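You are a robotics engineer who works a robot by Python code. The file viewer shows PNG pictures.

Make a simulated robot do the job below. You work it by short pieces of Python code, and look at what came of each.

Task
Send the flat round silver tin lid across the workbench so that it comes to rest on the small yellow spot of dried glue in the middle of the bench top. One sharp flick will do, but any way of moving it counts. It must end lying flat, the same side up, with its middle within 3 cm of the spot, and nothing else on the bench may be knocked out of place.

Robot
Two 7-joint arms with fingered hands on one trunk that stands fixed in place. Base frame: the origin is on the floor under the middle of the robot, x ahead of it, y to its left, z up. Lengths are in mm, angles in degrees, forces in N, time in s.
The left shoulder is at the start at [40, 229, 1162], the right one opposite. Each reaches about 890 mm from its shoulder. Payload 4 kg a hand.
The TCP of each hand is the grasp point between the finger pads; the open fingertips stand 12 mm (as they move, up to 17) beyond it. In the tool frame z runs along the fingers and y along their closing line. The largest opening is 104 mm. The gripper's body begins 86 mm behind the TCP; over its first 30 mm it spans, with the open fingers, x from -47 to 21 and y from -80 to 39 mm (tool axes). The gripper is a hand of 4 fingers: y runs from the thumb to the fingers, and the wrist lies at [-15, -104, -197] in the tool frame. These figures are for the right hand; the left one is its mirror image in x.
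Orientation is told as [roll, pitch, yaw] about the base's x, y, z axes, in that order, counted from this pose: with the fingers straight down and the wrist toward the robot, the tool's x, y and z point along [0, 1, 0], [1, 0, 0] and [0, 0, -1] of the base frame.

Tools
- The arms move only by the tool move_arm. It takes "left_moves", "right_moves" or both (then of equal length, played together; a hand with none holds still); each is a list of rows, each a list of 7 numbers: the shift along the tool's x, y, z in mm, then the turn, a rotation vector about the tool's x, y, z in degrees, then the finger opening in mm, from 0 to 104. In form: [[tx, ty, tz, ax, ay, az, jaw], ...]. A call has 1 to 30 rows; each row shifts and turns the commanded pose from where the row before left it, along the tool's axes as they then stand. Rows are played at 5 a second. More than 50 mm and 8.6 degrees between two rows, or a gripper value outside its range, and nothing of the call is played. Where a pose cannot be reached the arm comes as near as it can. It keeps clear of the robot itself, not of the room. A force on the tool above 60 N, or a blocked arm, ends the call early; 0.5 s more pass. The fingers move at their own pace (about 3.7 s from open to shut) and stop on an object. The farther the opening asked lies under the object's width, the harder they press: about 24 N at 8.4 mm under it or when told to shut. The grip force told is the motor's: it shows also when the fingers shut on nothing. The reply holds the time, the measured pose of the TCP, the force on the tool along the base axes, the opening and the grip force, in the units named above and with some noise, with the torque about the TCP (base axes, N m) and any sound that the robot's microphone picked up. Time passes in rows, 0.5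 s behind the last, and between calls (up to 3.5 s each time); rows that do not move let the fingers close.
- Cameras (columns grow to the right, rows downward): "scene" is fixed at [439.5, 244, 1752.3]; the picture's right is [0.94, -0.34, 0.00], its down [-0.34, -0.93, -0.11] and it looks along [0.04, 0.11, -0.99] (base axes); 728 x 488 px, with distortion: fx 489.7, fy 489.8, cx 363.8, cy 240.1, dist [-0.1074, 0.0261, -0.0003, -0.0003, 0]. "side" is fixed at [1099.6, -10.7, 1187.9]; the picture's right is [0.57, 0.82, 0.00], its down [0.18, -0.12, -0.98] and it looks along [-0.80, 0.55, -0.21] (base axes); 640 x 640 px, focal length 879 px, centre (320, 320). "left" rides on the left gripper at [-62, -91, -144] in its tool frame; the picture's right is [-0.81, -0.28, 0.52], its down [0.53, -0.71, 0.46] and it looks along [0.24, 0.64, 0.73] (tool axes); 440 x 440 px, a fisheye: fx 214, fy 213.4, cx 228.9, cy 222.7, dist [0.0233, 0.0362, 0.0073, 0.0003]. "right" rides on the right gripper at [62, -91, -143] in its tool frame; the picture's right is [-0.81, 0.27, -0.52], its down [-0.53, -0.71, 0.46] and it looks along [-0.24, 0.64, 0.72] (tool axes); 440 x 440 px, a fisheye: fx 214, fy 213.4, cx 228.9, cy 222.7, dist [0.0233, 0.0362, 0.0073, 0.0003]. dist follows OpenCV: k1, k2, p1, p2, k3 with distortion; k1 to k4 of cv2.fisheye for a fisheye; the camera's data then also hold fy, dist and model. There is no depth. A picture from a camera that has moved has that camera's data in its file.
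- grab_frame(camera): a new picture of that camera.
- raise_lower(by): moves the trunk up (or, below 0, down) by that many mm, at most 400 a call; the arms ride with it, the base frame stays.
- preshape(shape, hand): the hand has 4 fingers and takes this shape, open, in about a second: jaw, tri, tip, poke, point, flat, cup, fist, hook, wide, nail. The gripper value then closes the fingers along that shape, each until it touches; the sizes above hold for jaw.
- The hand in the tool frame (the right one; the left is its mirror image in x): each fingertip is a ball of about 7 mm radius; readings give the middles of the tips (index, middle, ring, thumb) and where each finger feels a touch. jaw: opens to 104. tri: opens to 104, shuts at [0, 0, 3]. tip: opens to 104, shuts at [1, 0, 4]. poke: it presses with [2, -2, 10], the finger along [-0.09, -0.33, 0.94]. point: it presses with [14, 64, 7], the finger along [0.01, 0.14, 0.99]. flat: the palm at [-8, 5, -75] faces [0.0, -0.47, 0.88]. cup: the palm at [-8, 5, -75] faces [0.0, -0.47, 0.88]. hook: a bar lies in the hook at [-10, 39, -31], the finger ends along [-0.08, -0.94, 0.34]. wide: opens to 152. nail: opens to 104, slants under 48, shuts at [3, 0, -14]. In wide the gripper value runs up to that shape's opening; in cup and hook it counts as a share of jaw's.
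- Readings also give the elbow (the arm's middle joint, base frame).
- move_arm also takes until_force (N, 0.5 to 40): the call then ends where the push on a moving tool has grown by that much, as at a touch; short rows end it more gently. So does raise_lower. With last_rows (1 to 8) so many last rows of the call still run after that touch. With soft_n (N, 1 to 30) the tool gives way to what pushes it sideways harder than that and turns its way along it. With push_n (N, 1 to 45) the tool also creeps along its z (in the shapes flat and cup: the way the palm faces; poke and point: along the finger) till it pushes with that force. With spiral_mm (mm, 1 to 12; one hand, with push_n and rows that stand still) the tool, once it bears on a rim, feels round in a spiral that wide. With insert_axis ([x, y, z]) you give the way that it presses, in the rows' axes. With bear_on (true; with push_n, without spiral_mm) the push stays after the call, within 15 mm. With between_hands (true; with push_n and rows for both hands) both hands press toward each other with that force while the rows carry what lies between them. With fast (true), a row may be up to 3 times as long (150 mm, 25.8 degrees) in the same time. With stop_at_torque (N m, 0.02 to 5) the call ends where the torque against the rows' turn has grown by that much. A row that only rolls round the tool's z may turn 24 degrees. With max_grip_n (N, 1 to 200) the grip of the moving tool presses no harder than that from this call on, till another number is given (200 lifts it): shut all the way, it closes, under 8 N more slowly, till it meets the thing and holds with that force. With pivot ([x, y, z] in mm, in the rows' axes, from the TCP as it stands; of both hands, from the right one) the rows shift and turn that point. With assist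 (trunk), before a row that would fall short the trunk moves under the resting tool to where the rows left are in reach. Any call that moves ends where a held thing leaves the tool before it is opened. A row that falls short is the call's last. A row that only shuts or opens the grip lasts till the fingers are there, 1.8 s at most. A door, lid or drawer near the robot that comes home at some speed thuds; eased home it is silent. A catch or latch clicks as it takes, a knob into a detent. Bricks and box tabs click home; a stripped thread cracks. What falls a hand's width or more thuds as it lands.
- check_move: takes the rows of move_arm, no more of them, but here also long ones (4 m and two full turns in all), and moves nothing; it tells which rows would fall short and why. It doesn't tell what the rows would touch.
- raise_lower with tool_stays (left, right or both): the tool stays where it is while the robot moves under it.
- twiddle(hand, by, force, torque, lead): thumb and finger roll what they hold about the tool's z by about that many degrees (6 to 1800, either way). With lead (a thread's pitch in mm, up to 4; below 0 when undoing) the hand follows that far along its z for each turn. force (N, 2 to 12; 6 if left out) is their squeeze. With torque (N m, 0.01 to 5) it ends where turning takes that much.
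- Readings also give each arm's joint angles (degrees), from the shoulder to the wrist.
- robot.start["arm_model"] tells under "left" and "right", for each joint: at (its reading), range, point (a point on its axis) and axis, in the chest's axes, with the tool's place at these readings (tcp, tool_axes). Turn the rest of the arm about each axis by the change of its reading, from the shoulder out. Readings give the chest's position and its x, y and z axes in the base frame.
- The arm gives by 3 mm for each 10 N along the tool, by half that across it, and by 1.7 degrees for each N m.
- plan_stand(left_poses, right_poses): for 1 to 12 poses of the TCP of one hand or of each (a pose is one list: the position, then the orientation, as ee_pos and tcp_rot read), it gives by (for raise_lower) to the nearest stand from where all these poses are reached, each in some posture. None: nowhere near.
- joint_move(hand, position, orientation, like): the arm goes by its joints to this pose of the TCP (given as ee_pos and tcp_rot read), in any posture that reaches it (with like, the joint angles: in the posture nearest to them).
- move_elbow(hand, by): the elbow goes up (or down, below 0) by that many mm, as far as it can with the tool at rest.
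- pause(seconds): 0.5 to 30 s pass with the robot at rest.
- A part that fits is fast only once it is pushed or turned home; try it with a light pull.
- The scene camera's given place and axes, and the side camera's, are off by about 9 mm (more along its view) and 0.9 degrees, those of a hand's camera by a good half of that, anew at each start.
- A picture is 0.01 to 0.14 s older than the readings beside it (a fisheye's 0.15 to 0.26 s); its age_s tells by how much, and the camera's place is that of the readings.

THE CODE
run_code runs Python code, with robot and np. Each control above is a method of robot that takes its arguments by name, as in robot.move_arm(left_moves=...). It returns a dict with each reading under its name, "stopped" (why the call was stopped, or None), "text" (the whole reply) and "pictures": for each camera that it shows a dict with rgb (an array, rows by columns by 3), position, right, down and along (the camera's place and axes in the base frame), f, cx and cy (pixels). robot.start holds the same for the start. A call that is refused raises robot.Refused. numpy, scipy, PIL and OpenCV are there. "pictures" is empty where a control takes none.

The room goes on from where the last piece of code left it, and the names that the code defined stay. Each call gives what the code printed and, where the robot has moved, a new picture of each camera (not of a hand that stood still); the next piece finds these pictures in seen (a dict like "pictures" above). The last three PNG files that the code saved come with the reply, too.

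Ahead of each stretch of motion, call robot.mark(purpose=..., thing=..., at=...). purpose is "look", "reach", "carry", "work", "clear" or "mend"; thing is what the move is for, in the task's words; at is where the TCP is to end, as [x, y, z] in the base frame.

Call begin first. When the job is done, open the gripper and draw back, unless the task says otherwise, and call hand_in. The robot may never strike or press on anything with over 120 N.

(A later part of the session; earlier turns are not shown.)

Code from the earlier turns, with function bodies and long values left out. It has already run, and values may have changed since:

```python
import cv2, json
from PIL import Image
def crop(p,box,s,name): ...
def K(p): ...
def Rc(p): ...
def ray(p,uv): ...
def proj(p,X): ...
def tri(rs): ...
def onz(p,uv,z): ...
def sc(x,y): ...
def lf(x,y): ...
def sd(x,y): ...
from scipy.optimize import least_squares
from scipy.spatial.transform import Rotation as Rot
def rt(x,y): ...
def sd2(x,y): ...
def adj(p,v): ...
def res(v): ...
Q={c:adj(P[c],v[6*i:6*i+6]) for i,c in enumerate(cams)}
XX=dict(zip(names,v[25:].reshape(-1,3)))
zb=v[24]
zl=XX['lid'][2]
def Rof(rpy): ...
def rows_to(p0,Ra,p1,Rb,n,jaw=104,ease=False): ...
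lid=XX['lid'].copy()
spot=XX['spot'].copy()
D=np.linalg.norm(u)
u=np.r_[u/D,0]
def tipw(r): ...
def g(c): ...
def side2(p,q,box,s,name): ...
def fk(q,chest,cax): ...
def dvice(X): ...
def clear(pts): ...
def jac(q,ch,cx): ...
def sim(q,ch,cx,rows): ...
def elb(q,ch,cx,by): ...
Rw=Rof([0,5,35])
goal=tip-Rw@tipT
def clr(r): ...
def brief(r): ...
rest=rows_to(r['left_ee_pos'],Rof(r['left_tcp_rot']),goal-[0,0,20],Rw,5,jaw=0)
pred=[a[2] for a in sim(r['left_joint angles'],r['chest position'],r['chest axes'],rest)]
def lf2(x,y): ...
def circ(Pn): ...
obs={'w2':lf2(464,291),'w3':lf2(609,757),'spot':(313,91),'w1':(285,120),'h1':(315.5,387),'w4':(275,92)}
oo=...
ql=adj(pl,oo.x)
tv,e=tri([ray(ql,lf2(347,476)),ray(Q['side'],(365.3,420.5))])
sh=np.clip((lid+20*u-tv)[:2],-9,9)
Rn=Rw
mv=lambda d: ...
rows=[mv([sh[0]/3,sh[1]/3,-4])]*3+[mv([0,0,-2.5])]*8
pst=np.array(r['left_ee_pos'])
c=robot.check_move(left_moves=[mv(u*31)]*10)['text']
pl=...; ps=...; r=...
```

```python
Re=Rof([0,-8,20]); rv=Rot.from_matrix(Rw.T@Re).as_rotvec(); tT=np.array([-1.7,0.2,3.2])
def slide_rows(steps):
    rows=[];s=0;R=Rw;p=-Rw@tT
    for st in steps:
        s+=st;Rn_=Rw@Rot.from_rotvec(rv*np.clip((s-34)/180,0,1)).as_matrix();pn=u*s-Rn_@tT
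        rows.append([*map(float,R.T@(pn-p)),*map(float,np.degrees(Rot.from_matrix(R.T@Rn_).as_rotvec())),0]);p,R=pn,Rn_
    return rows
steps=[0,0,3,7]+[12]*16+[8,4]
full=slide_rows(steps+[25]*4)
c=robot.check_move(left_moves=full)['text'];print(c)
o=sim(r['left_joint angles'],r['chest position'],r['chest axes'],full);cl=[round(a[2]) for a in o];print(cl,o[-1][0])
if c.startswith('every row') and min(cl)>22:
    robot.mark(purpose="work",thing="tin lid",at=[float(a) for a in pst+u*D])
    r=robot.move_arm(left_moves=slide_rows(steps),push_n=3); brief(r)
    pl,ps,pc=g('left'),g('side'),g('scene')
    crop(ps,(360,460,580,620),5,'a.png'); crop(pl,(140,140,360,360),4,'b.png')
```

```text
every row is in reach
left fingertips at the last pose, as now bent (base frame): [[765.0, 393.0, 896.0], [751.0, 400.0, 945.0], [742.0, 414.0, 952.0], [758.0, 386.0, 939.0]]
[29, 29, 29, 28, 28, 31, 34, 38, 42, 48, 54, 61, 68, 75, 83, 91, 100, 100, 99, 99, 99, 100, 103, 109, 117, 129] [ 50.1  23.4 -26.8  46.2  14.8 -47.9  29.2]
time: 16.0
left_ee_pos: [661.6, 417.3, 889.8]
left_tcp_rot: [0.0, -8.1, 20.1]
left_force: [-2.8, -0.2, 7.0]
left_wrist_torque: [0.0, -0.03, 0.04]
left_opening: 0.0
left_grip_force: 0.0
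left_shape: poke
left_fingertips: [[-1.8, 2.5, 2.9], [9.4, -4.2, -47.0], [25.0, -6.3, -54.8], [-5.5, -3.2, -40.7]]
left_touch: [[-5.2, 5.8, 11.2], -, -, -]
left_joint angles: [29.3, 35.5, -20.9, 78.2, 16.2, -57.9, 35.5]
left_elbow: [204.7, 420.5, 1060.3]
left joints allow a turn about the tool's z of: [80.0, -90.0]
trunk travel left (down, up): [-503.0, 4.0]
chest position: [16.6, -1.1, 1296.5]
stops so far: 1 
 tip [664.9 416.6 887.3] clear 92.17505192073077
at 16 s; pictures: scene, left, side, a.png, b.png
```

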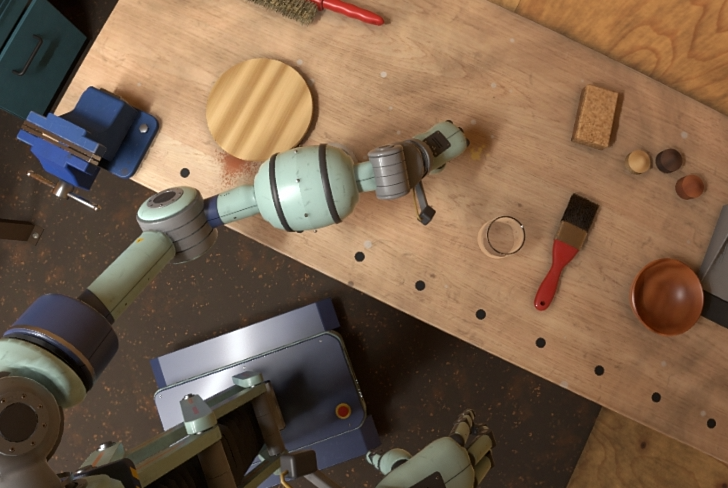

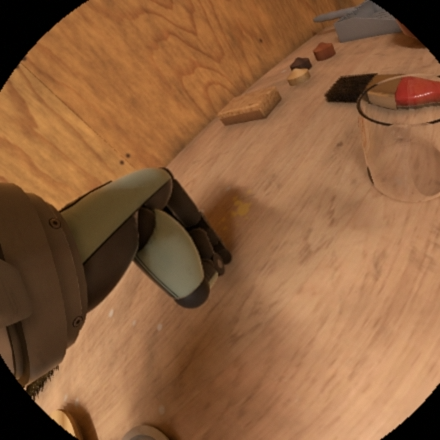

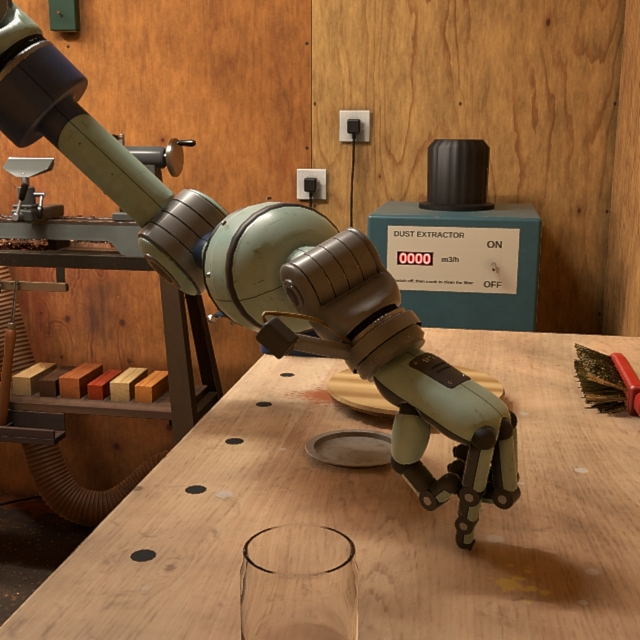

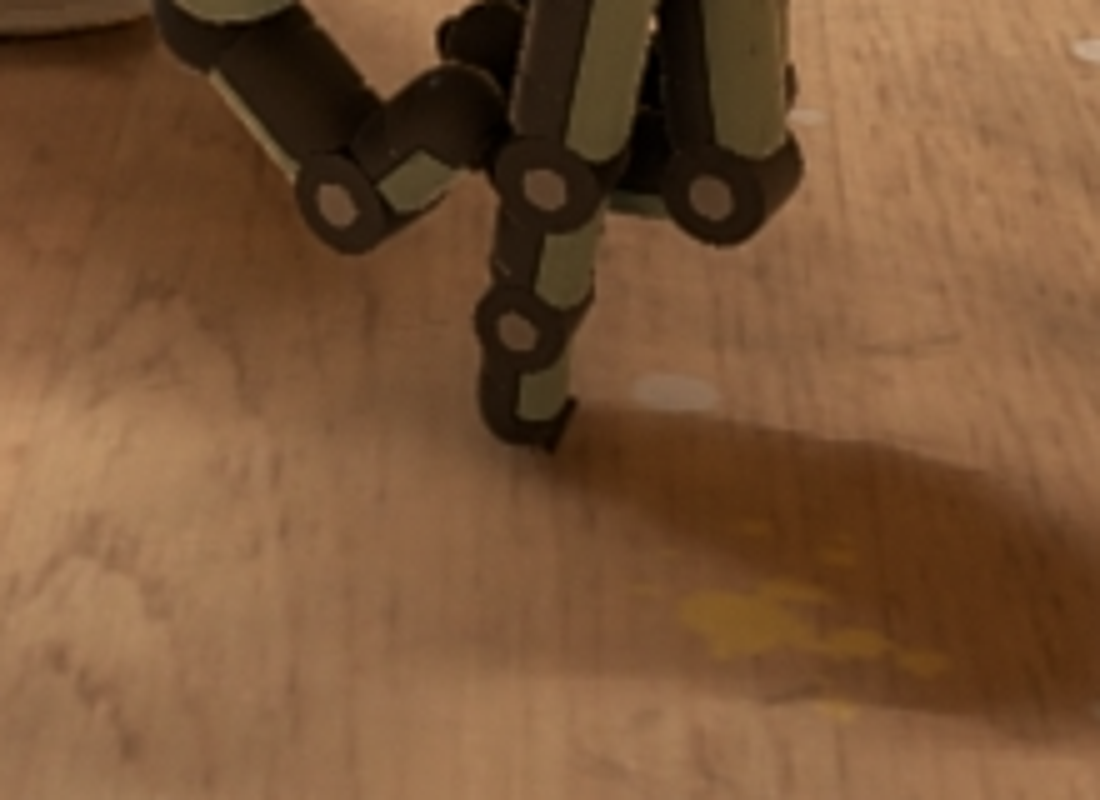

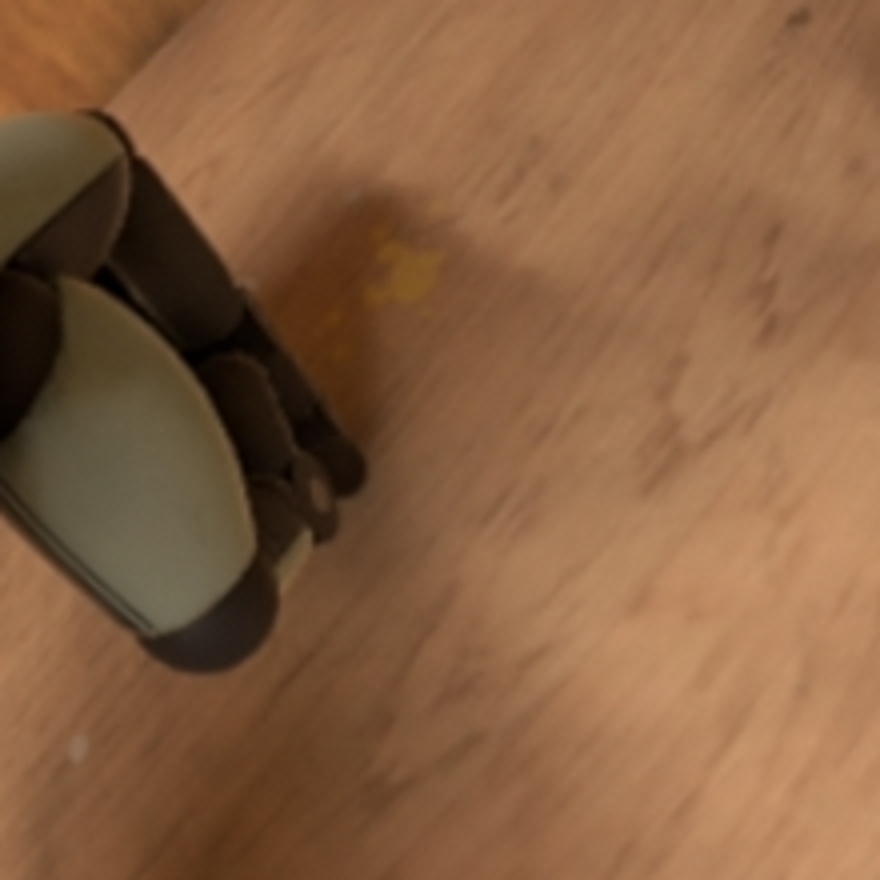

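```python
nail=np.array(r['left_ee_pos'])+Rof(r['left_tcp_rot'])@[-5.2,5.8,11.2];nv=onz(Q['side'],(470.2,550.2),zb);print('nail fk',nail,'seen',nv)
n0=np.array([461.0,473.2,896.7])+Rof([-.2,4.8,34.9])@[-5.1,3.5,11.5];print('in lid fk',n0,[onz(Q['side'],(360.6,445.6),zb+h) for h in(1,3,5,7)])
crop(ps,(280,400,420,480),7,'a.png')
def drawc(p,box,s,C,rad,name):
    im=np.array(Image.fromarray(p['rgb']).crop(box).resize(((box[2]-box[0])*s,(box[3]-box[1])*s),Image.BICUBIC))
    t=np.linspace(0,2*np.pi,40)
    for a in proj(p,np.array(C)+rad*np.c_[np.cos(t),np.sin(t),0*t]): cv2.circle(im,(int((a[0]-box[0]+.5)*s),int((a[1]-box[1]+.5)*s)),2,(0,255,0),-1)
    Image.fromarray(im).save(name)
lid2=onz(Q['side'],(355,448),zl);print(lid2)
drawc({**Q['side'],'rgb':ps['rgb']},(280,400,420,480),7,lid2,48.2,'b.png')
for rpy in([0,-1,20],[0,-1,30],[0,-1,40]):
    Rg=Rof(rpy);h=np.r_[lid2[:2],935]
    rw=rows_to(r['left_ee_pos'],Rof(r['left_tcp_rot']),h,Rg,7)+rows_to(h,Rg,h-[0,0,44],Rg,2)
    o=sim(r['left_joint angles'],r['chest position'],r['chest axes'],rw);print(rpy,[round(a[2]) for a in o],o[-1][1])
```

```text
nail fk [670.3 414.9 879.5] seen [672.4 420.9 883.5]
in lid fk [466.  470.4 885. ] [array([457.6, 482.6, 884.5]), array([461.8, 479.4, 886.5]), array([466. , 476.2, 888.5]), array([470.2, 472.9, 890.5])]
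[467.9 468.1 888.4]
[0, -1, 20] [95, 81, 59, 43, 35, 38, 52, 46, 40] [  39.3  512.  1099.9]
[0, -1, 30] [94, 85, 63, 46, 34, 30, 35, 32, 30] [  45.5  496.4 1079.2]
[0, -1, 40] [93, 88, 69, 52, 38, 29, 27, 27, 28] [  55.6  479.9 1060.7]
at 16 s; pictures: a.png, b.png
```

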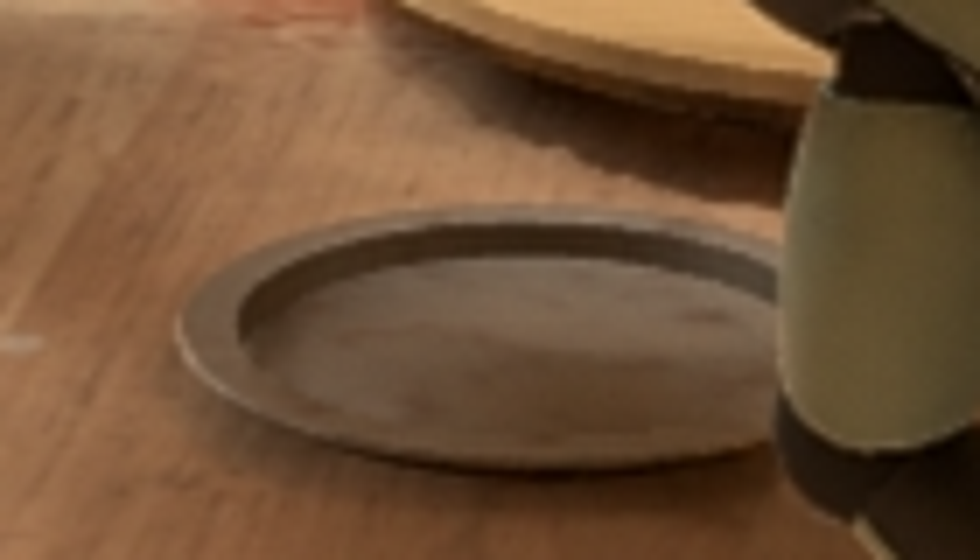

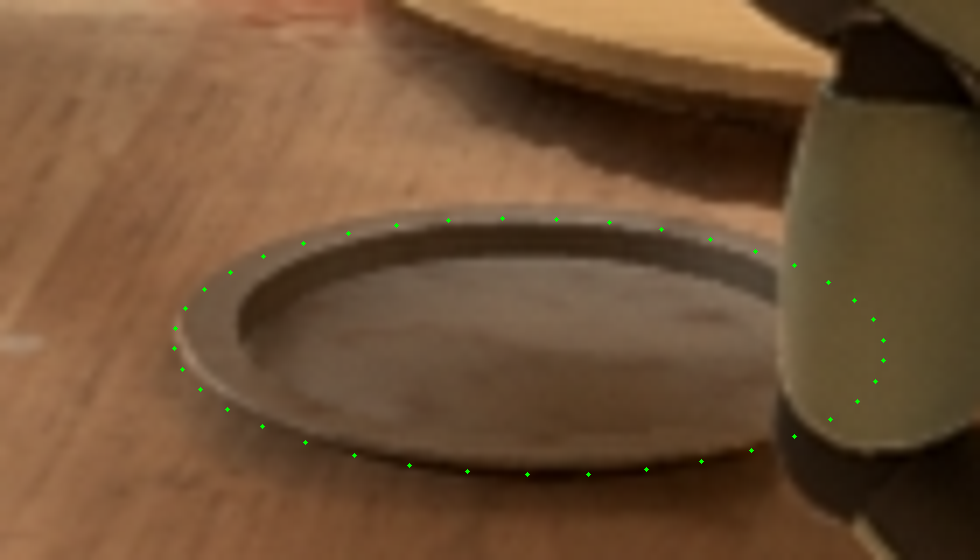

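```python
Rg=Rof([0,-1,20]); lid2=onz(Q['side'],(355,446.8),zl); off=np.array([2,5,3.5])
h=lid2-off-Rg@[2,0,0]; h[2]=922; print(lid2,h)
def path_rows(poses,R,p,jaws):
    rows=[]
    for (pn,Rn_),j in zip(poses,jaws):
        rows.append([*map(float,R.T@(pn-p)),*map(float,np.degrees(Rot.from_matrix(R.T@Rn_).as_rotvec())),j]);p,R=pn,Rn_
    return rows
def slerp(Ra,Rb,s): return Ra@Rot.from_rotvec(Rot.from_matrix(Ra.T@Rb).as_rotvec()*s).as_matrix()
p=np.array(r['left_ee_pos']);Ra=Rof(r['left_tcp_rot'])
poses=[]
for s,zs in zip([0,.06,.18,.33,.48,.63,.77,.88,.96,1],[.4,.75,.95,1,1,1,1,1,1,1]):
    pn=p+(h-p)*s;pn[2]=p[2]+(h[2]-p[2])*zs;poses.append((pn,slerp(Ra,Rg,s)))
rows=path_rows(poses,Ra,p,[0]*10)
print(robot.check_move(left_moves=rows)['text'],[round(a[2]) for a in sim(r['left_joint angles'],r['chest position'],r['chest axes'],rows)])
robot.mark(purpose="mend",thing="tin lid",at=[float(h[0]),float(h[1]),893.])
r=robot.move_arm(left_moves=rows);brief(r)
if r['stopped'] is None:
    r=robot.preshape(shape="wide",hand="left");brief(r)
pl,ps,pc=g('left'),g('side'),g('scene')
crop(ps,(250,330,470,490),5,'a.png'); crop(pl,(140,160,360,380),4,'b.png')
```

```text
[465.3 470.  888.4] [464.  463.1 922. ]
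every row is in reach
left fingertips at the last pose, as now bent (base frame): [[467.0, 462.0, 915.0], [456.0, 470.0, 965.0], [448.0, 484.0, 973.0], [463.0, 457.0, 959.0]] [99, 104, 99, 74, 52, 37, 33, 37, 43, 48]
time: 19.1
left_ee_pos: [462.9, 463.1, 917.4]
left_tcp_rot: [-0.2, -0.9, 20.0]
left_force: [0.1, 0.0, -0.3]
left_wrist_torque: [0.0, 0.03, -0.01]
left_opening: 0.0
left_grip_force: 0.2
left_shape: poke
left_fingertips: [[-2.7, 1.2, 3.5], [9.4, -4.2, -47.0], [25.0, -6.3, -54.8], [-5.5, -3.2, -40.7]]
left_joint angles: [-10.9, 57.7, 2.2, 114.0, 31.4, -64.4, 44.1]
left_elbow: [32.9, 521.1, 1109.8]
left joints allow a turn about the tool's z of: [200.0, -70.0]
trunk travel left (down, up): [-503.0, 4.0]
chest position: [18.4, -0.6, 1297.0]
stops so far: 1 
 tip [465.  461.  913.9] clear 47.589177052067186
time: 20.0
left_ee_pos: [462.9, 463.2, 917.7]
left_tcp_rot: [-0.2, -0.9, 20.0]
left_force: [-0.3, 0.7, 0.0]
left_wrist_torque: [-0.02, 0.01, 0.0]
left_opening: 145.0
left_grip_force: 0.1
left_shape: wide
left_fingertips: [[-6.0, 79.8, -11.5], [10.4, 77.9, -10.6], [29.0, 77.3, -13.3], [0.0, -79.4, -11.3]]
left_joint angles: [-10.9, 57.7, 2.2, 114.1, 31.4, -64.4, 44.1]
left_elbow: [32.9, 521.1, 1109.8]
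trunk travel left (down, up): [-503.0, 4.0]
chest position: [18.2, -0.6, 1297.0]
stops so far: 1 
 tip [539.7 484.8 930.5] clear 47.60130213370704
at 20 s; pictures: scene, left, side, a.png, b.png
```

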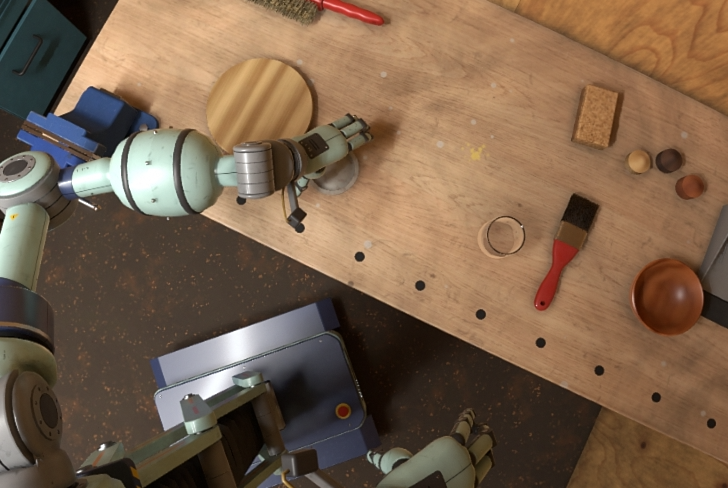

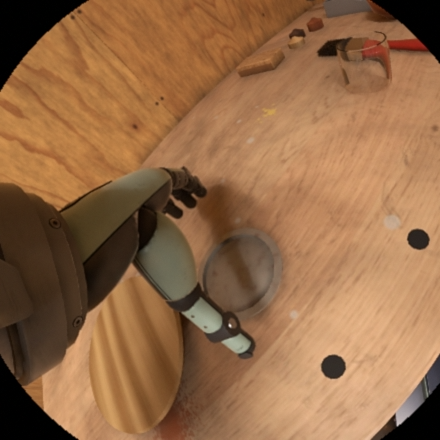

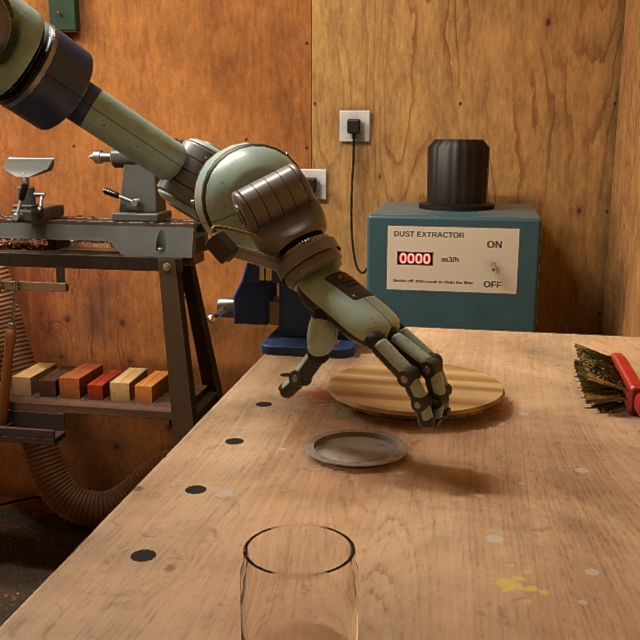

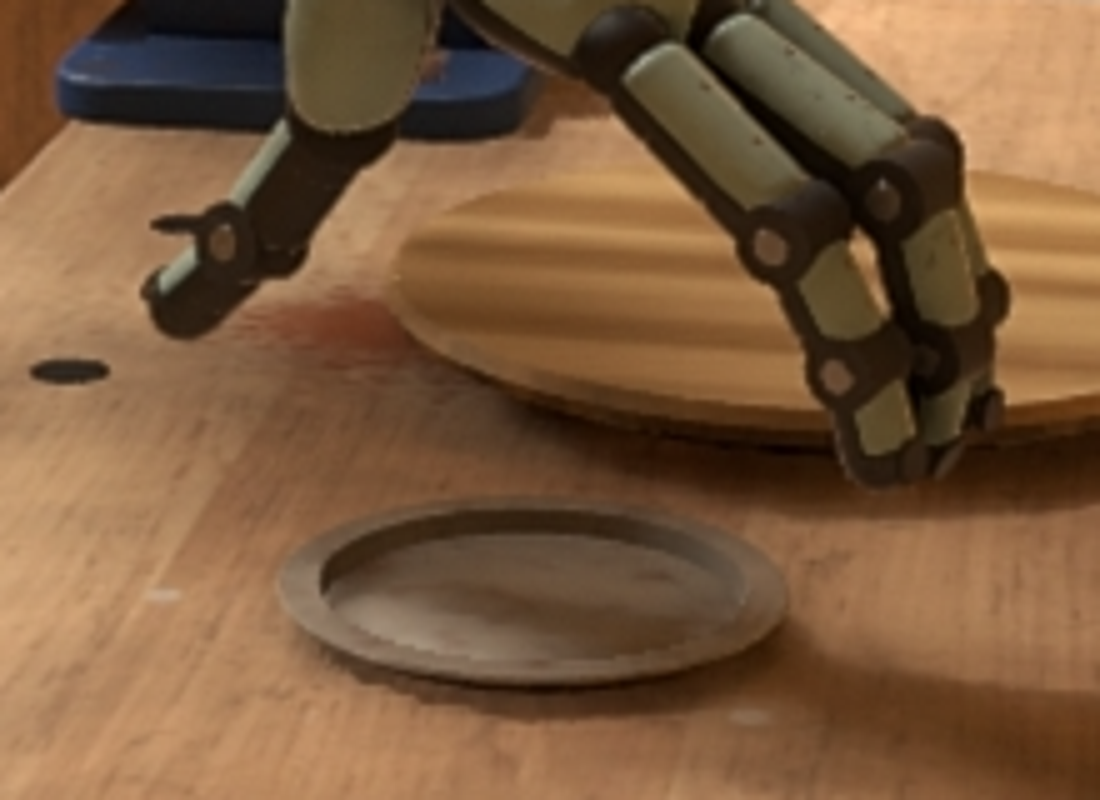

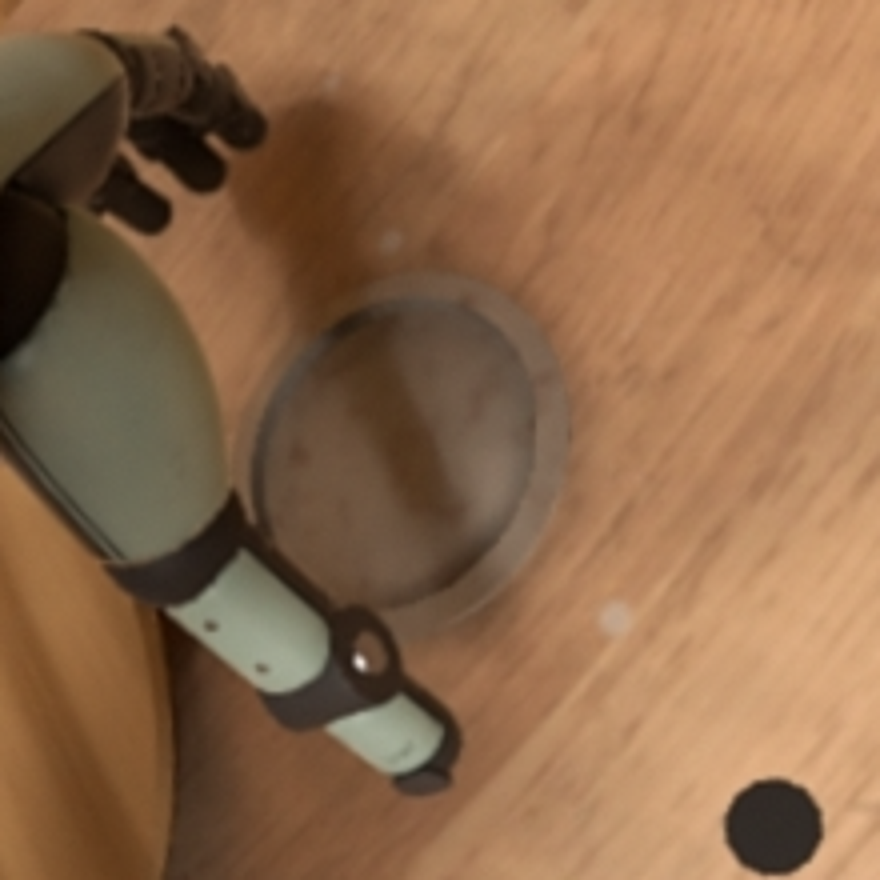

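```python
def lf3(x,y): return (140+(x+.5)/4-.5,160+(y+.5)/4-.5)
def sd3(x,y): return (250+(x+.5)/5-.5,330+(y+.5)/5-.5)
obs={'w2':lf3(389,240),'w3':lf3(615,619),'spot':(270.5,112),'h1':lf3(773,827),'h2':(418,239)}
oo=least_squares(lambda v:np.r_[v[:3]/4,v[3:]/.5,np.concatenate([proj(adj(pl,v),XX[n])[0]-uv for n,uv in obs.items()])],np.zeros(6));ql=adj(pl,oo.x);print(oo.x,oo.cost)
lc,lr=circ(np.array([onz(ql,lf3(*a),zl+1) for a in[(430,269),(530,310),(571,430),(535,550),(440,630),(232,470),(300,335)]]));print('lid',lc,lr,onz(Q['side'],sd3(533,588),zl+1))
th,e1=tri([ray(ql,lf3(428,757)),ray(Q['side'],sd3(181,306))]);ix,e2=tri([ray(ql,lf3(245,128)),ray(Q['side'],sd3(878,455))])
Rr=Rof(r['left_tcp_rot']);ft=np.array(r['left_ee_pos'])+np.array(r['left_fingertips'])@Rr.T
print(th,e1,th-ft[3],ix,e2,ix-ft[0])
off=((th-ft[3])+(ix-ft[0]))/2
print('lid in tool',Rr.T@(np.r_[lc,zb]-off-r['left_ee_pos']))
```

```text
[-1.6 -4.8  2.6 -0.2 -0.1 -0. ] 1.203602337278289
lid [465.2 468.1] 47.5489791444592 [468.9 468.7 889.4]
[392.9 436.9 930.9] [1.0, 1.0] [4.8 0.9 3.2] [542.6 488.4 932.6] [0.8, 0.8] [2.9 3.6 2.2]
lid in tool [ 3.2 -1.1 36.8]
at 20 s; pictures: none, as the robot has not moved
```

```python
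Rn=Rg
def mvj(d,j): return [*map(float,Rn.T@np.array(d,float)),0,0,0,j]
dz=r['left_ee_pos'][2]-892.5
robot.mark(purpose="reach",thing="tin lid",at=[462.5,463.5,892.5])
r=robot.move_arm(left_moves=[mvj([-.1,.05,-dz/6],j) for j in(135,128,122,116,112,110)],until_force=3);brief(r)
ft=np.array(r['left_ee_pos'])+np.array(r['left_fingertips'])@Rof(r['left_tcp_rot']).T;print(ft)
pl,ps,pc=g('left'),g('side'),g('scene')
crop(ps,(270,380,450,490),6,'a.png'); crop(pl,(140,160,360,380),4,'b.png')
```

```text
time: 21.8
left_ee_pos: [464.4, 464.8, 892.3]
left_tcp_rot: [-0.2, -0.9, 20.0]
left_force: [0.4, 0.0, 0.6]
left_wrist_torque: [0.0, 0.03, 0.04]
left_opening: 115.0
left_grip_force: 0.1
left_shape: wide
left_fingertips: [[-6.2, 59.5, 1.3], [10.8, 62.8, 0.9], [28.7, 63.8, -1.4], [0.0, -57.7, -0.5]]
left_joint angles: [-10.8, 55.6, 0.2, 111.4, 29.0, -61.5, 43.6]
left_elbow: [32.2, 513.0, 1099.7]
left joints allow a turn about the tool's z of: [200.0, -80.0]
trunk travel left (down, up): [-503.0, 4.0]
chest position: [18.3, -0.6, 1297.0]
stops so far: 1 
 tip [522.4 479.3 892. ] clear 41.09542931598966
[[522.4 479.3 892. ]
 [519.7 496.4 892.3]
 [514.5 513.6 894.6]
 [410.2 445.1 891.9]]
at 22 s; pictures: scene, left, side, a.png, b.png
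```

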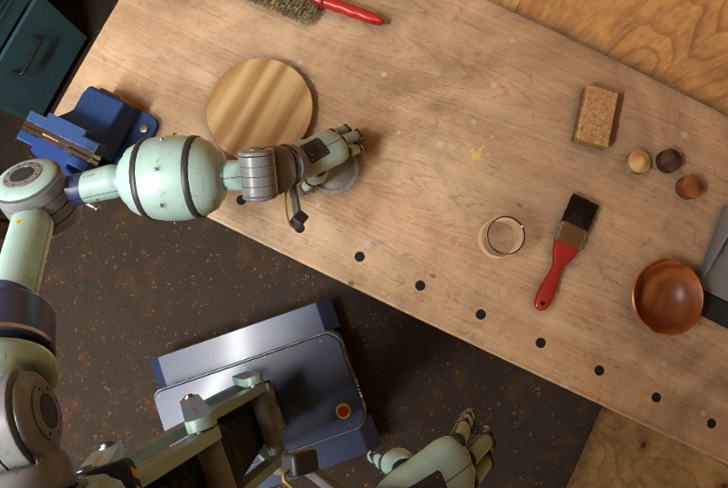

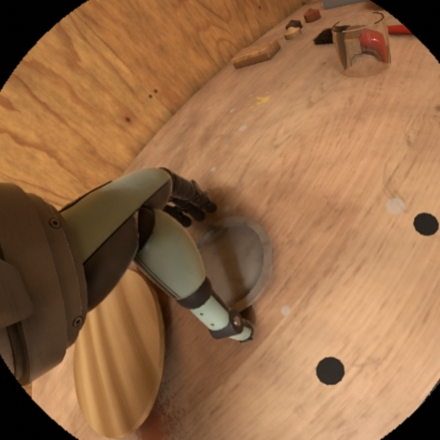

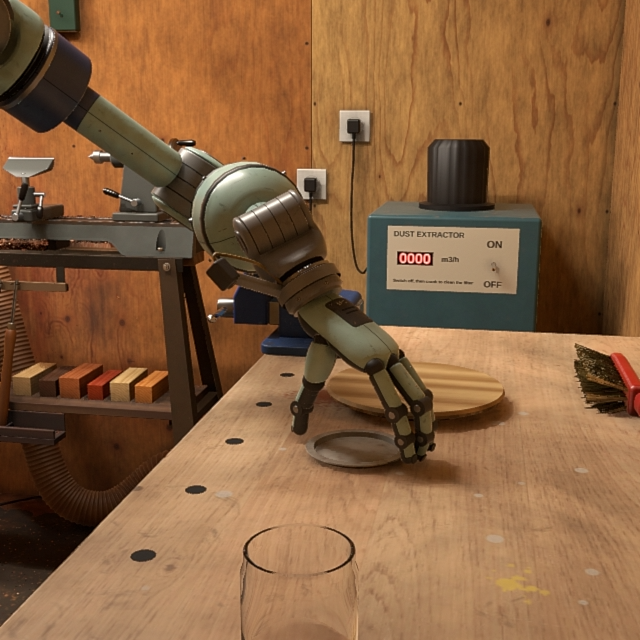

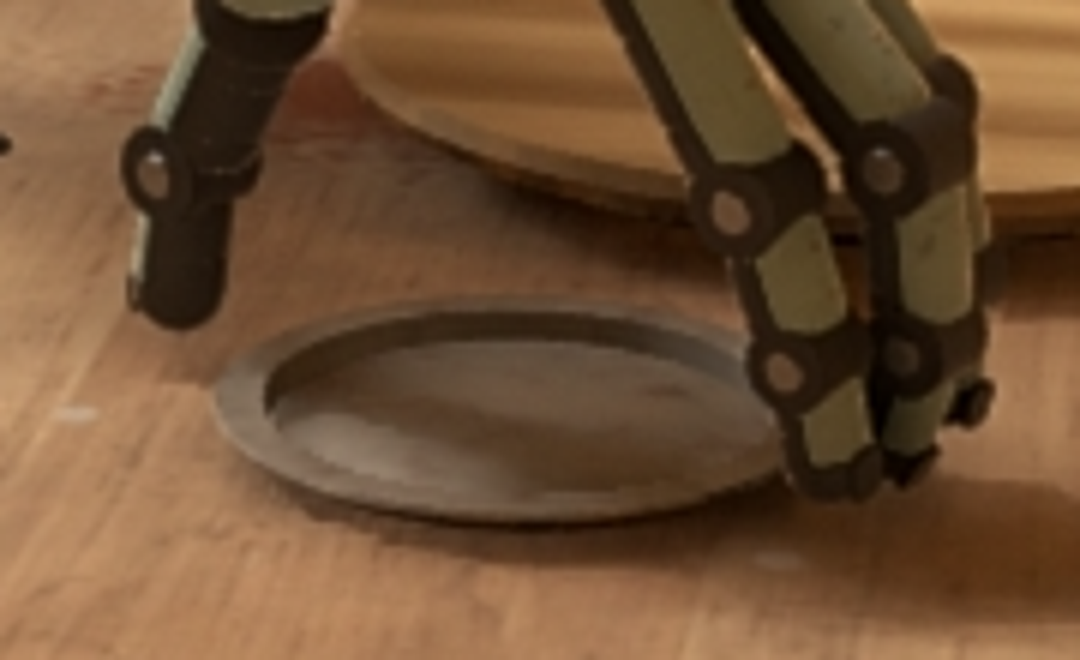

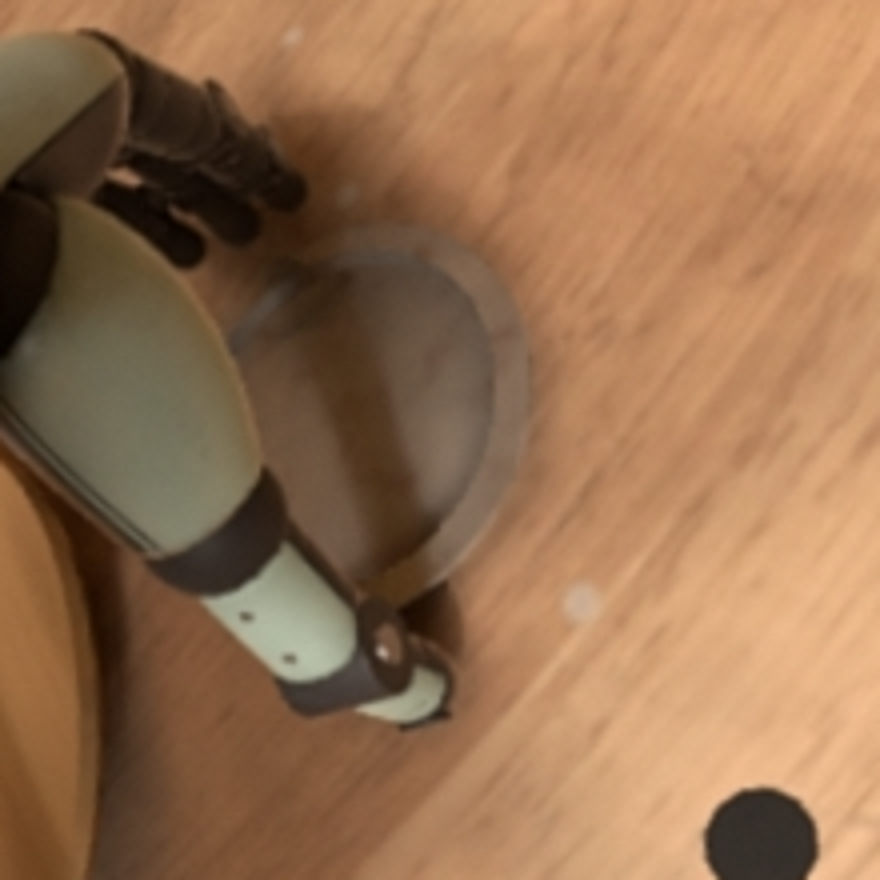

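```python
r=robot.move_arm(left_moves=[mvj([0,0,-.7],85)]+[mvj([0,0,0],85)]*4,max_grip_n=7);brief(r)
ft=np.array(r['left_ee_pos'])+np.array(r['left_fingertips'])@Rof(r['left_tcp_rot']).T;print(ft)
pl,ps,pc=g('left'),g('side'),g('scene')
crop(ps,(270,380,450,490),6,'a.png'); crop(pl,(140,160,360,380),4,'b.png')
```

```text
time: 23.4
left_ee_pos: [463.2, 464.0, 893.0]
left_tcp_rot: [-0.1, -1.2, 19.9]
left_force: [0.7, -0.5, 2.9]
left_mean force: [-0.07, -0.09, 2.24]
left_wrist_torque: [0.03, -0.07, -0.01]
left_opening: 94.1
left_grip_force: 5.2
left_shape: wide
left_fingertips: [[-5.6, 52.9, 4.2], [11.7, 54.0, 3.7], [27.3, 48.7, -0.3], [0.0, -51.7, 3.7]]
left_touch: [[-5.7, 49.1, 7.7], [10.1, 50.6, 7.2], -, [-0.2, -46.6, 6.1]]
left_joint angles: [-11.0, 55.6, 0.3, 111.6, 28.8, -61.5, 43.7]
left_elbow: [32.2, 513.0, 1099.7]
left joints allow a turn about the tool's z of: [200.0, -80.0]
trunk travel left (down, up): [-503.0, 4.0]
chest position: [18.0, -0.8, 1297.0]
stops so far: 1 
 tip [514.9 476.8 889.9] clear 41.62643731028432
[[514.9 476.8 889.9]
 [510.1 493.4 890.4]
 [499.7 506.2 894.3]
 [414.7 446.4 888.2]]
at 23 s; pictures: scene, left, side, a.png, b.png
```

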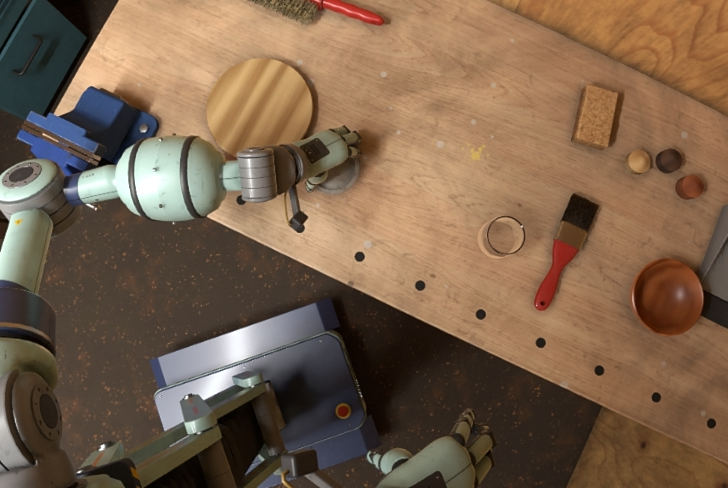

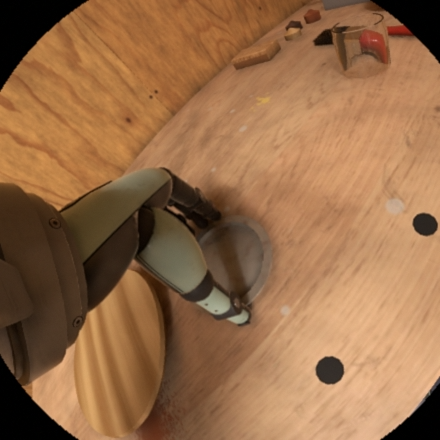

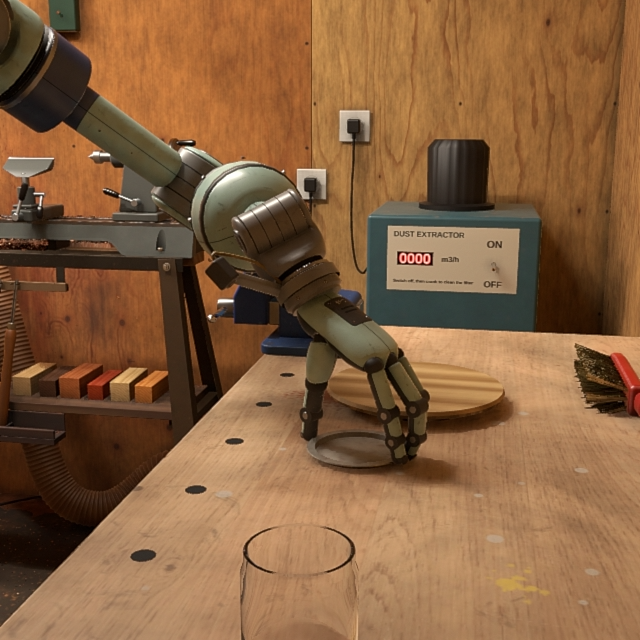

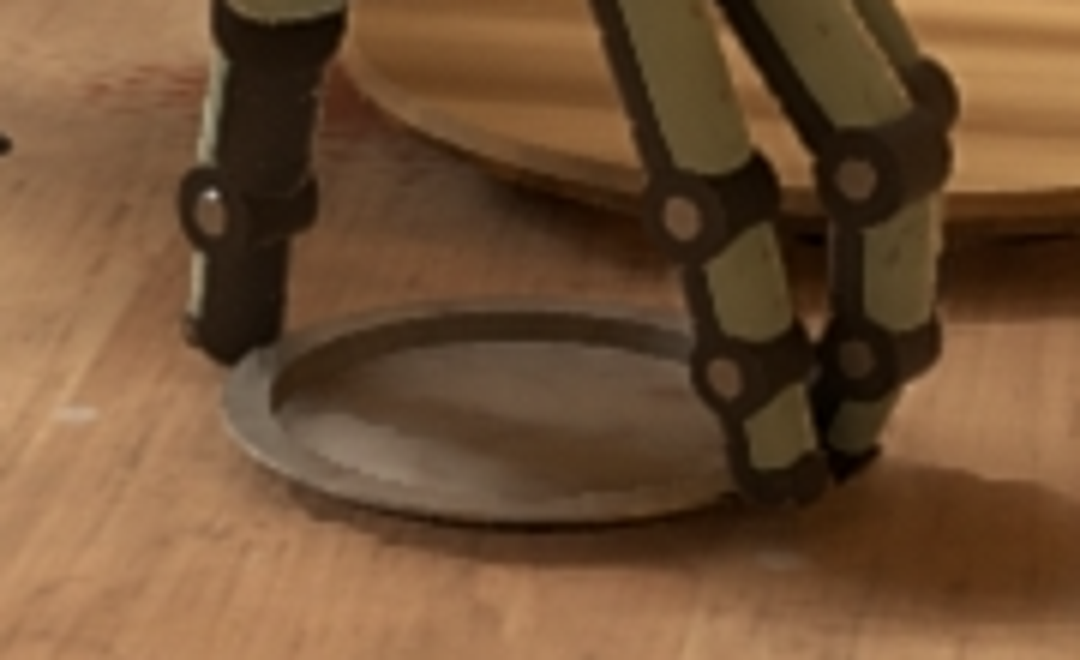

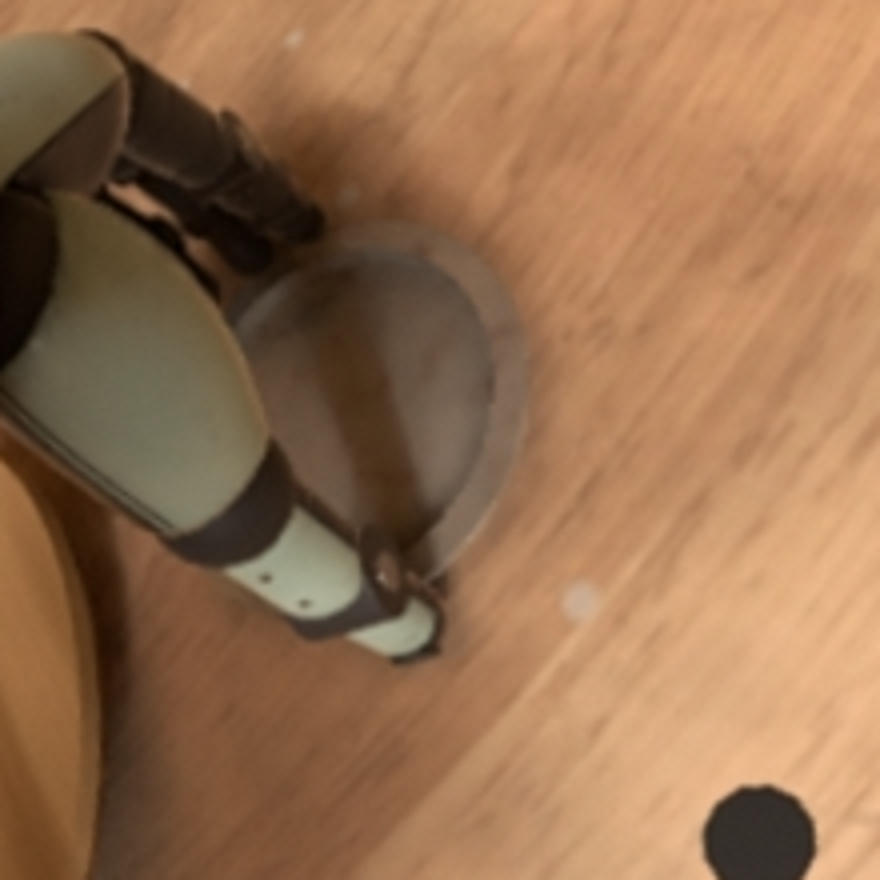

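```python
lid3=np.r_[lc+[1.2,.4],zb]; dv=spot-lid3; dv[2]=0; dv[:2]+=[.5,1.0]; L=np.linalg.norm(dv); u2=dv/L; u2[2]=-.6/L; print(dv,L)
s1=[3,7,10,12,12,12]; rem=L-sum(s1)-13; s2=[rem/14]*14+[9,4]
c=robot.check_move(left_moves=[mvj(u2*s,85) for s in s1+s2+[15]])['text'];print(c)
print([round(a[2]) for a in sim(r['left_joint angles'],r['chest position'],r['chest axes'],[mvj(u2*s,85) for s in s1+s2])])
if c.startswith('every row'):
    robot.mark(purpose="carry",thing="tin lid",at=[float(a) for a in np.array(r['left_ee_pos'])+u2*L])
    r=robot.move_arm(left_moves=[mvj(u2*s,85) for s in s1]);brief(r)
    tch=r.get('left_touch');print(tch)
    if r['stopped'] is None and r['left_opening']>90 and r['left_force'][2]<15:
        r=robot.move_arm(left_moves=[mvj(u2*s,85) for s in s2]);brief(r)
    pl,ps,pc=g('left'),g('side'),g('scene')
    drawc({**Q['side'],'rgb':ps['rgb']},(400,490,620,640),5,np.r_[spot[:2],zl+1],48,'a.png'); crop(pl,(140,160,360,380),4,'b.png')
```

```text
[257.  -59.8   0. ] 263.8858199652873
every row is in reach
left fingertips at the last pose, as now bent (base frame): [[788.0, 413.0, 889.0], [783.0, 429.0, 889.0], [772.0, 443.0, 893.0], [687.0, 383.0, 887.0]]
[40, 37, 33, 30, 30, 31, 36, 43, 52, 62, 74, 87, 100, 103, 104, 106, 108, 110, 114, 118, 121, 123]
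time: 25.1
left_ee_pos: [516.2, 452.0, 892.3]
left_tcp_rot: [-0.1, -1.1, 20.0]
left_force: [-1.5, 0.0, 4.1]
left_wrist_torque: [0.02, -0.07, 0.01]
left_opening: 91.8
left_grip_force: 5.2
left_shape: wide
left_fingertips: [[-5.6, 52.4, 5.1], [10.9, 52.6, 4.6], [27.3, 48.7, -0.3], [-1.9, -52.7, 3.0]]
left_touch: [[-5.1, 48.4, 8.1], [10.6, 49.1, 7.8], -, [0.3, -47.7, 5.7]]
left_joint angles: [4.1, 50.8, -8.6, 103.6, 27.5, -64.8, 40.2]
left_elbow: [87.3, 491.8, 1083.1]
left joints allow a turn about the tool's z of: [180.0, -180.0]
trunk travel left (down, up): [-503.0, 4.0]
chest position: [17.9, -0.9, 1297.0]
stops so far: 1 
 tip [567.4 464.7 888.2] clear 31.165873102209673
[[-5.1, 48.4, 8.1], [10.6, 49.1, 7.8], None, [0.3, -47.7, 5.7]]
time: 28.9
left_ee_pos: [720.8, 403.5, 895.5]
left_tcp_rot: [0.1, -1.3, 19.9]
left_force: [-0.8, -0.8, 3.9]
left_wrist_torque: [0.07, -0.06, -0.01]
left_opening: 88.1
left_grip_force: 5.2
left_shape: wide
left_fingertips: [[-5.3, 49.5, 4.9], [11.0, 51.0, 4.6], [27.3, 45.9, -0.2], [-1.3, -48.8, 3.9]]
left_touch: [[-5.4, 48.2, 10.8], [11.0, 51.6, 11.2], -, [-0.1, -45.4, 7.8]]
left_joint angles: [45.5, 27.3, -23.9, 55.5, 20.0, -58.4, 26.1]
left_elbow: [280.9, 373.1, 1096.7]
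left joints allow a turn about the tool's z of: [40.0, -40.0]
trunk travel left (down, up): [-503.0, 4.0]
chest position: [17.1, 0.9, 1297.5]
stops so far: 1 
 tip [769.2 415.4 891.7] clear 124.03812757355331
at 29 s; pictures: scene, left, side, a.png, b.png
```

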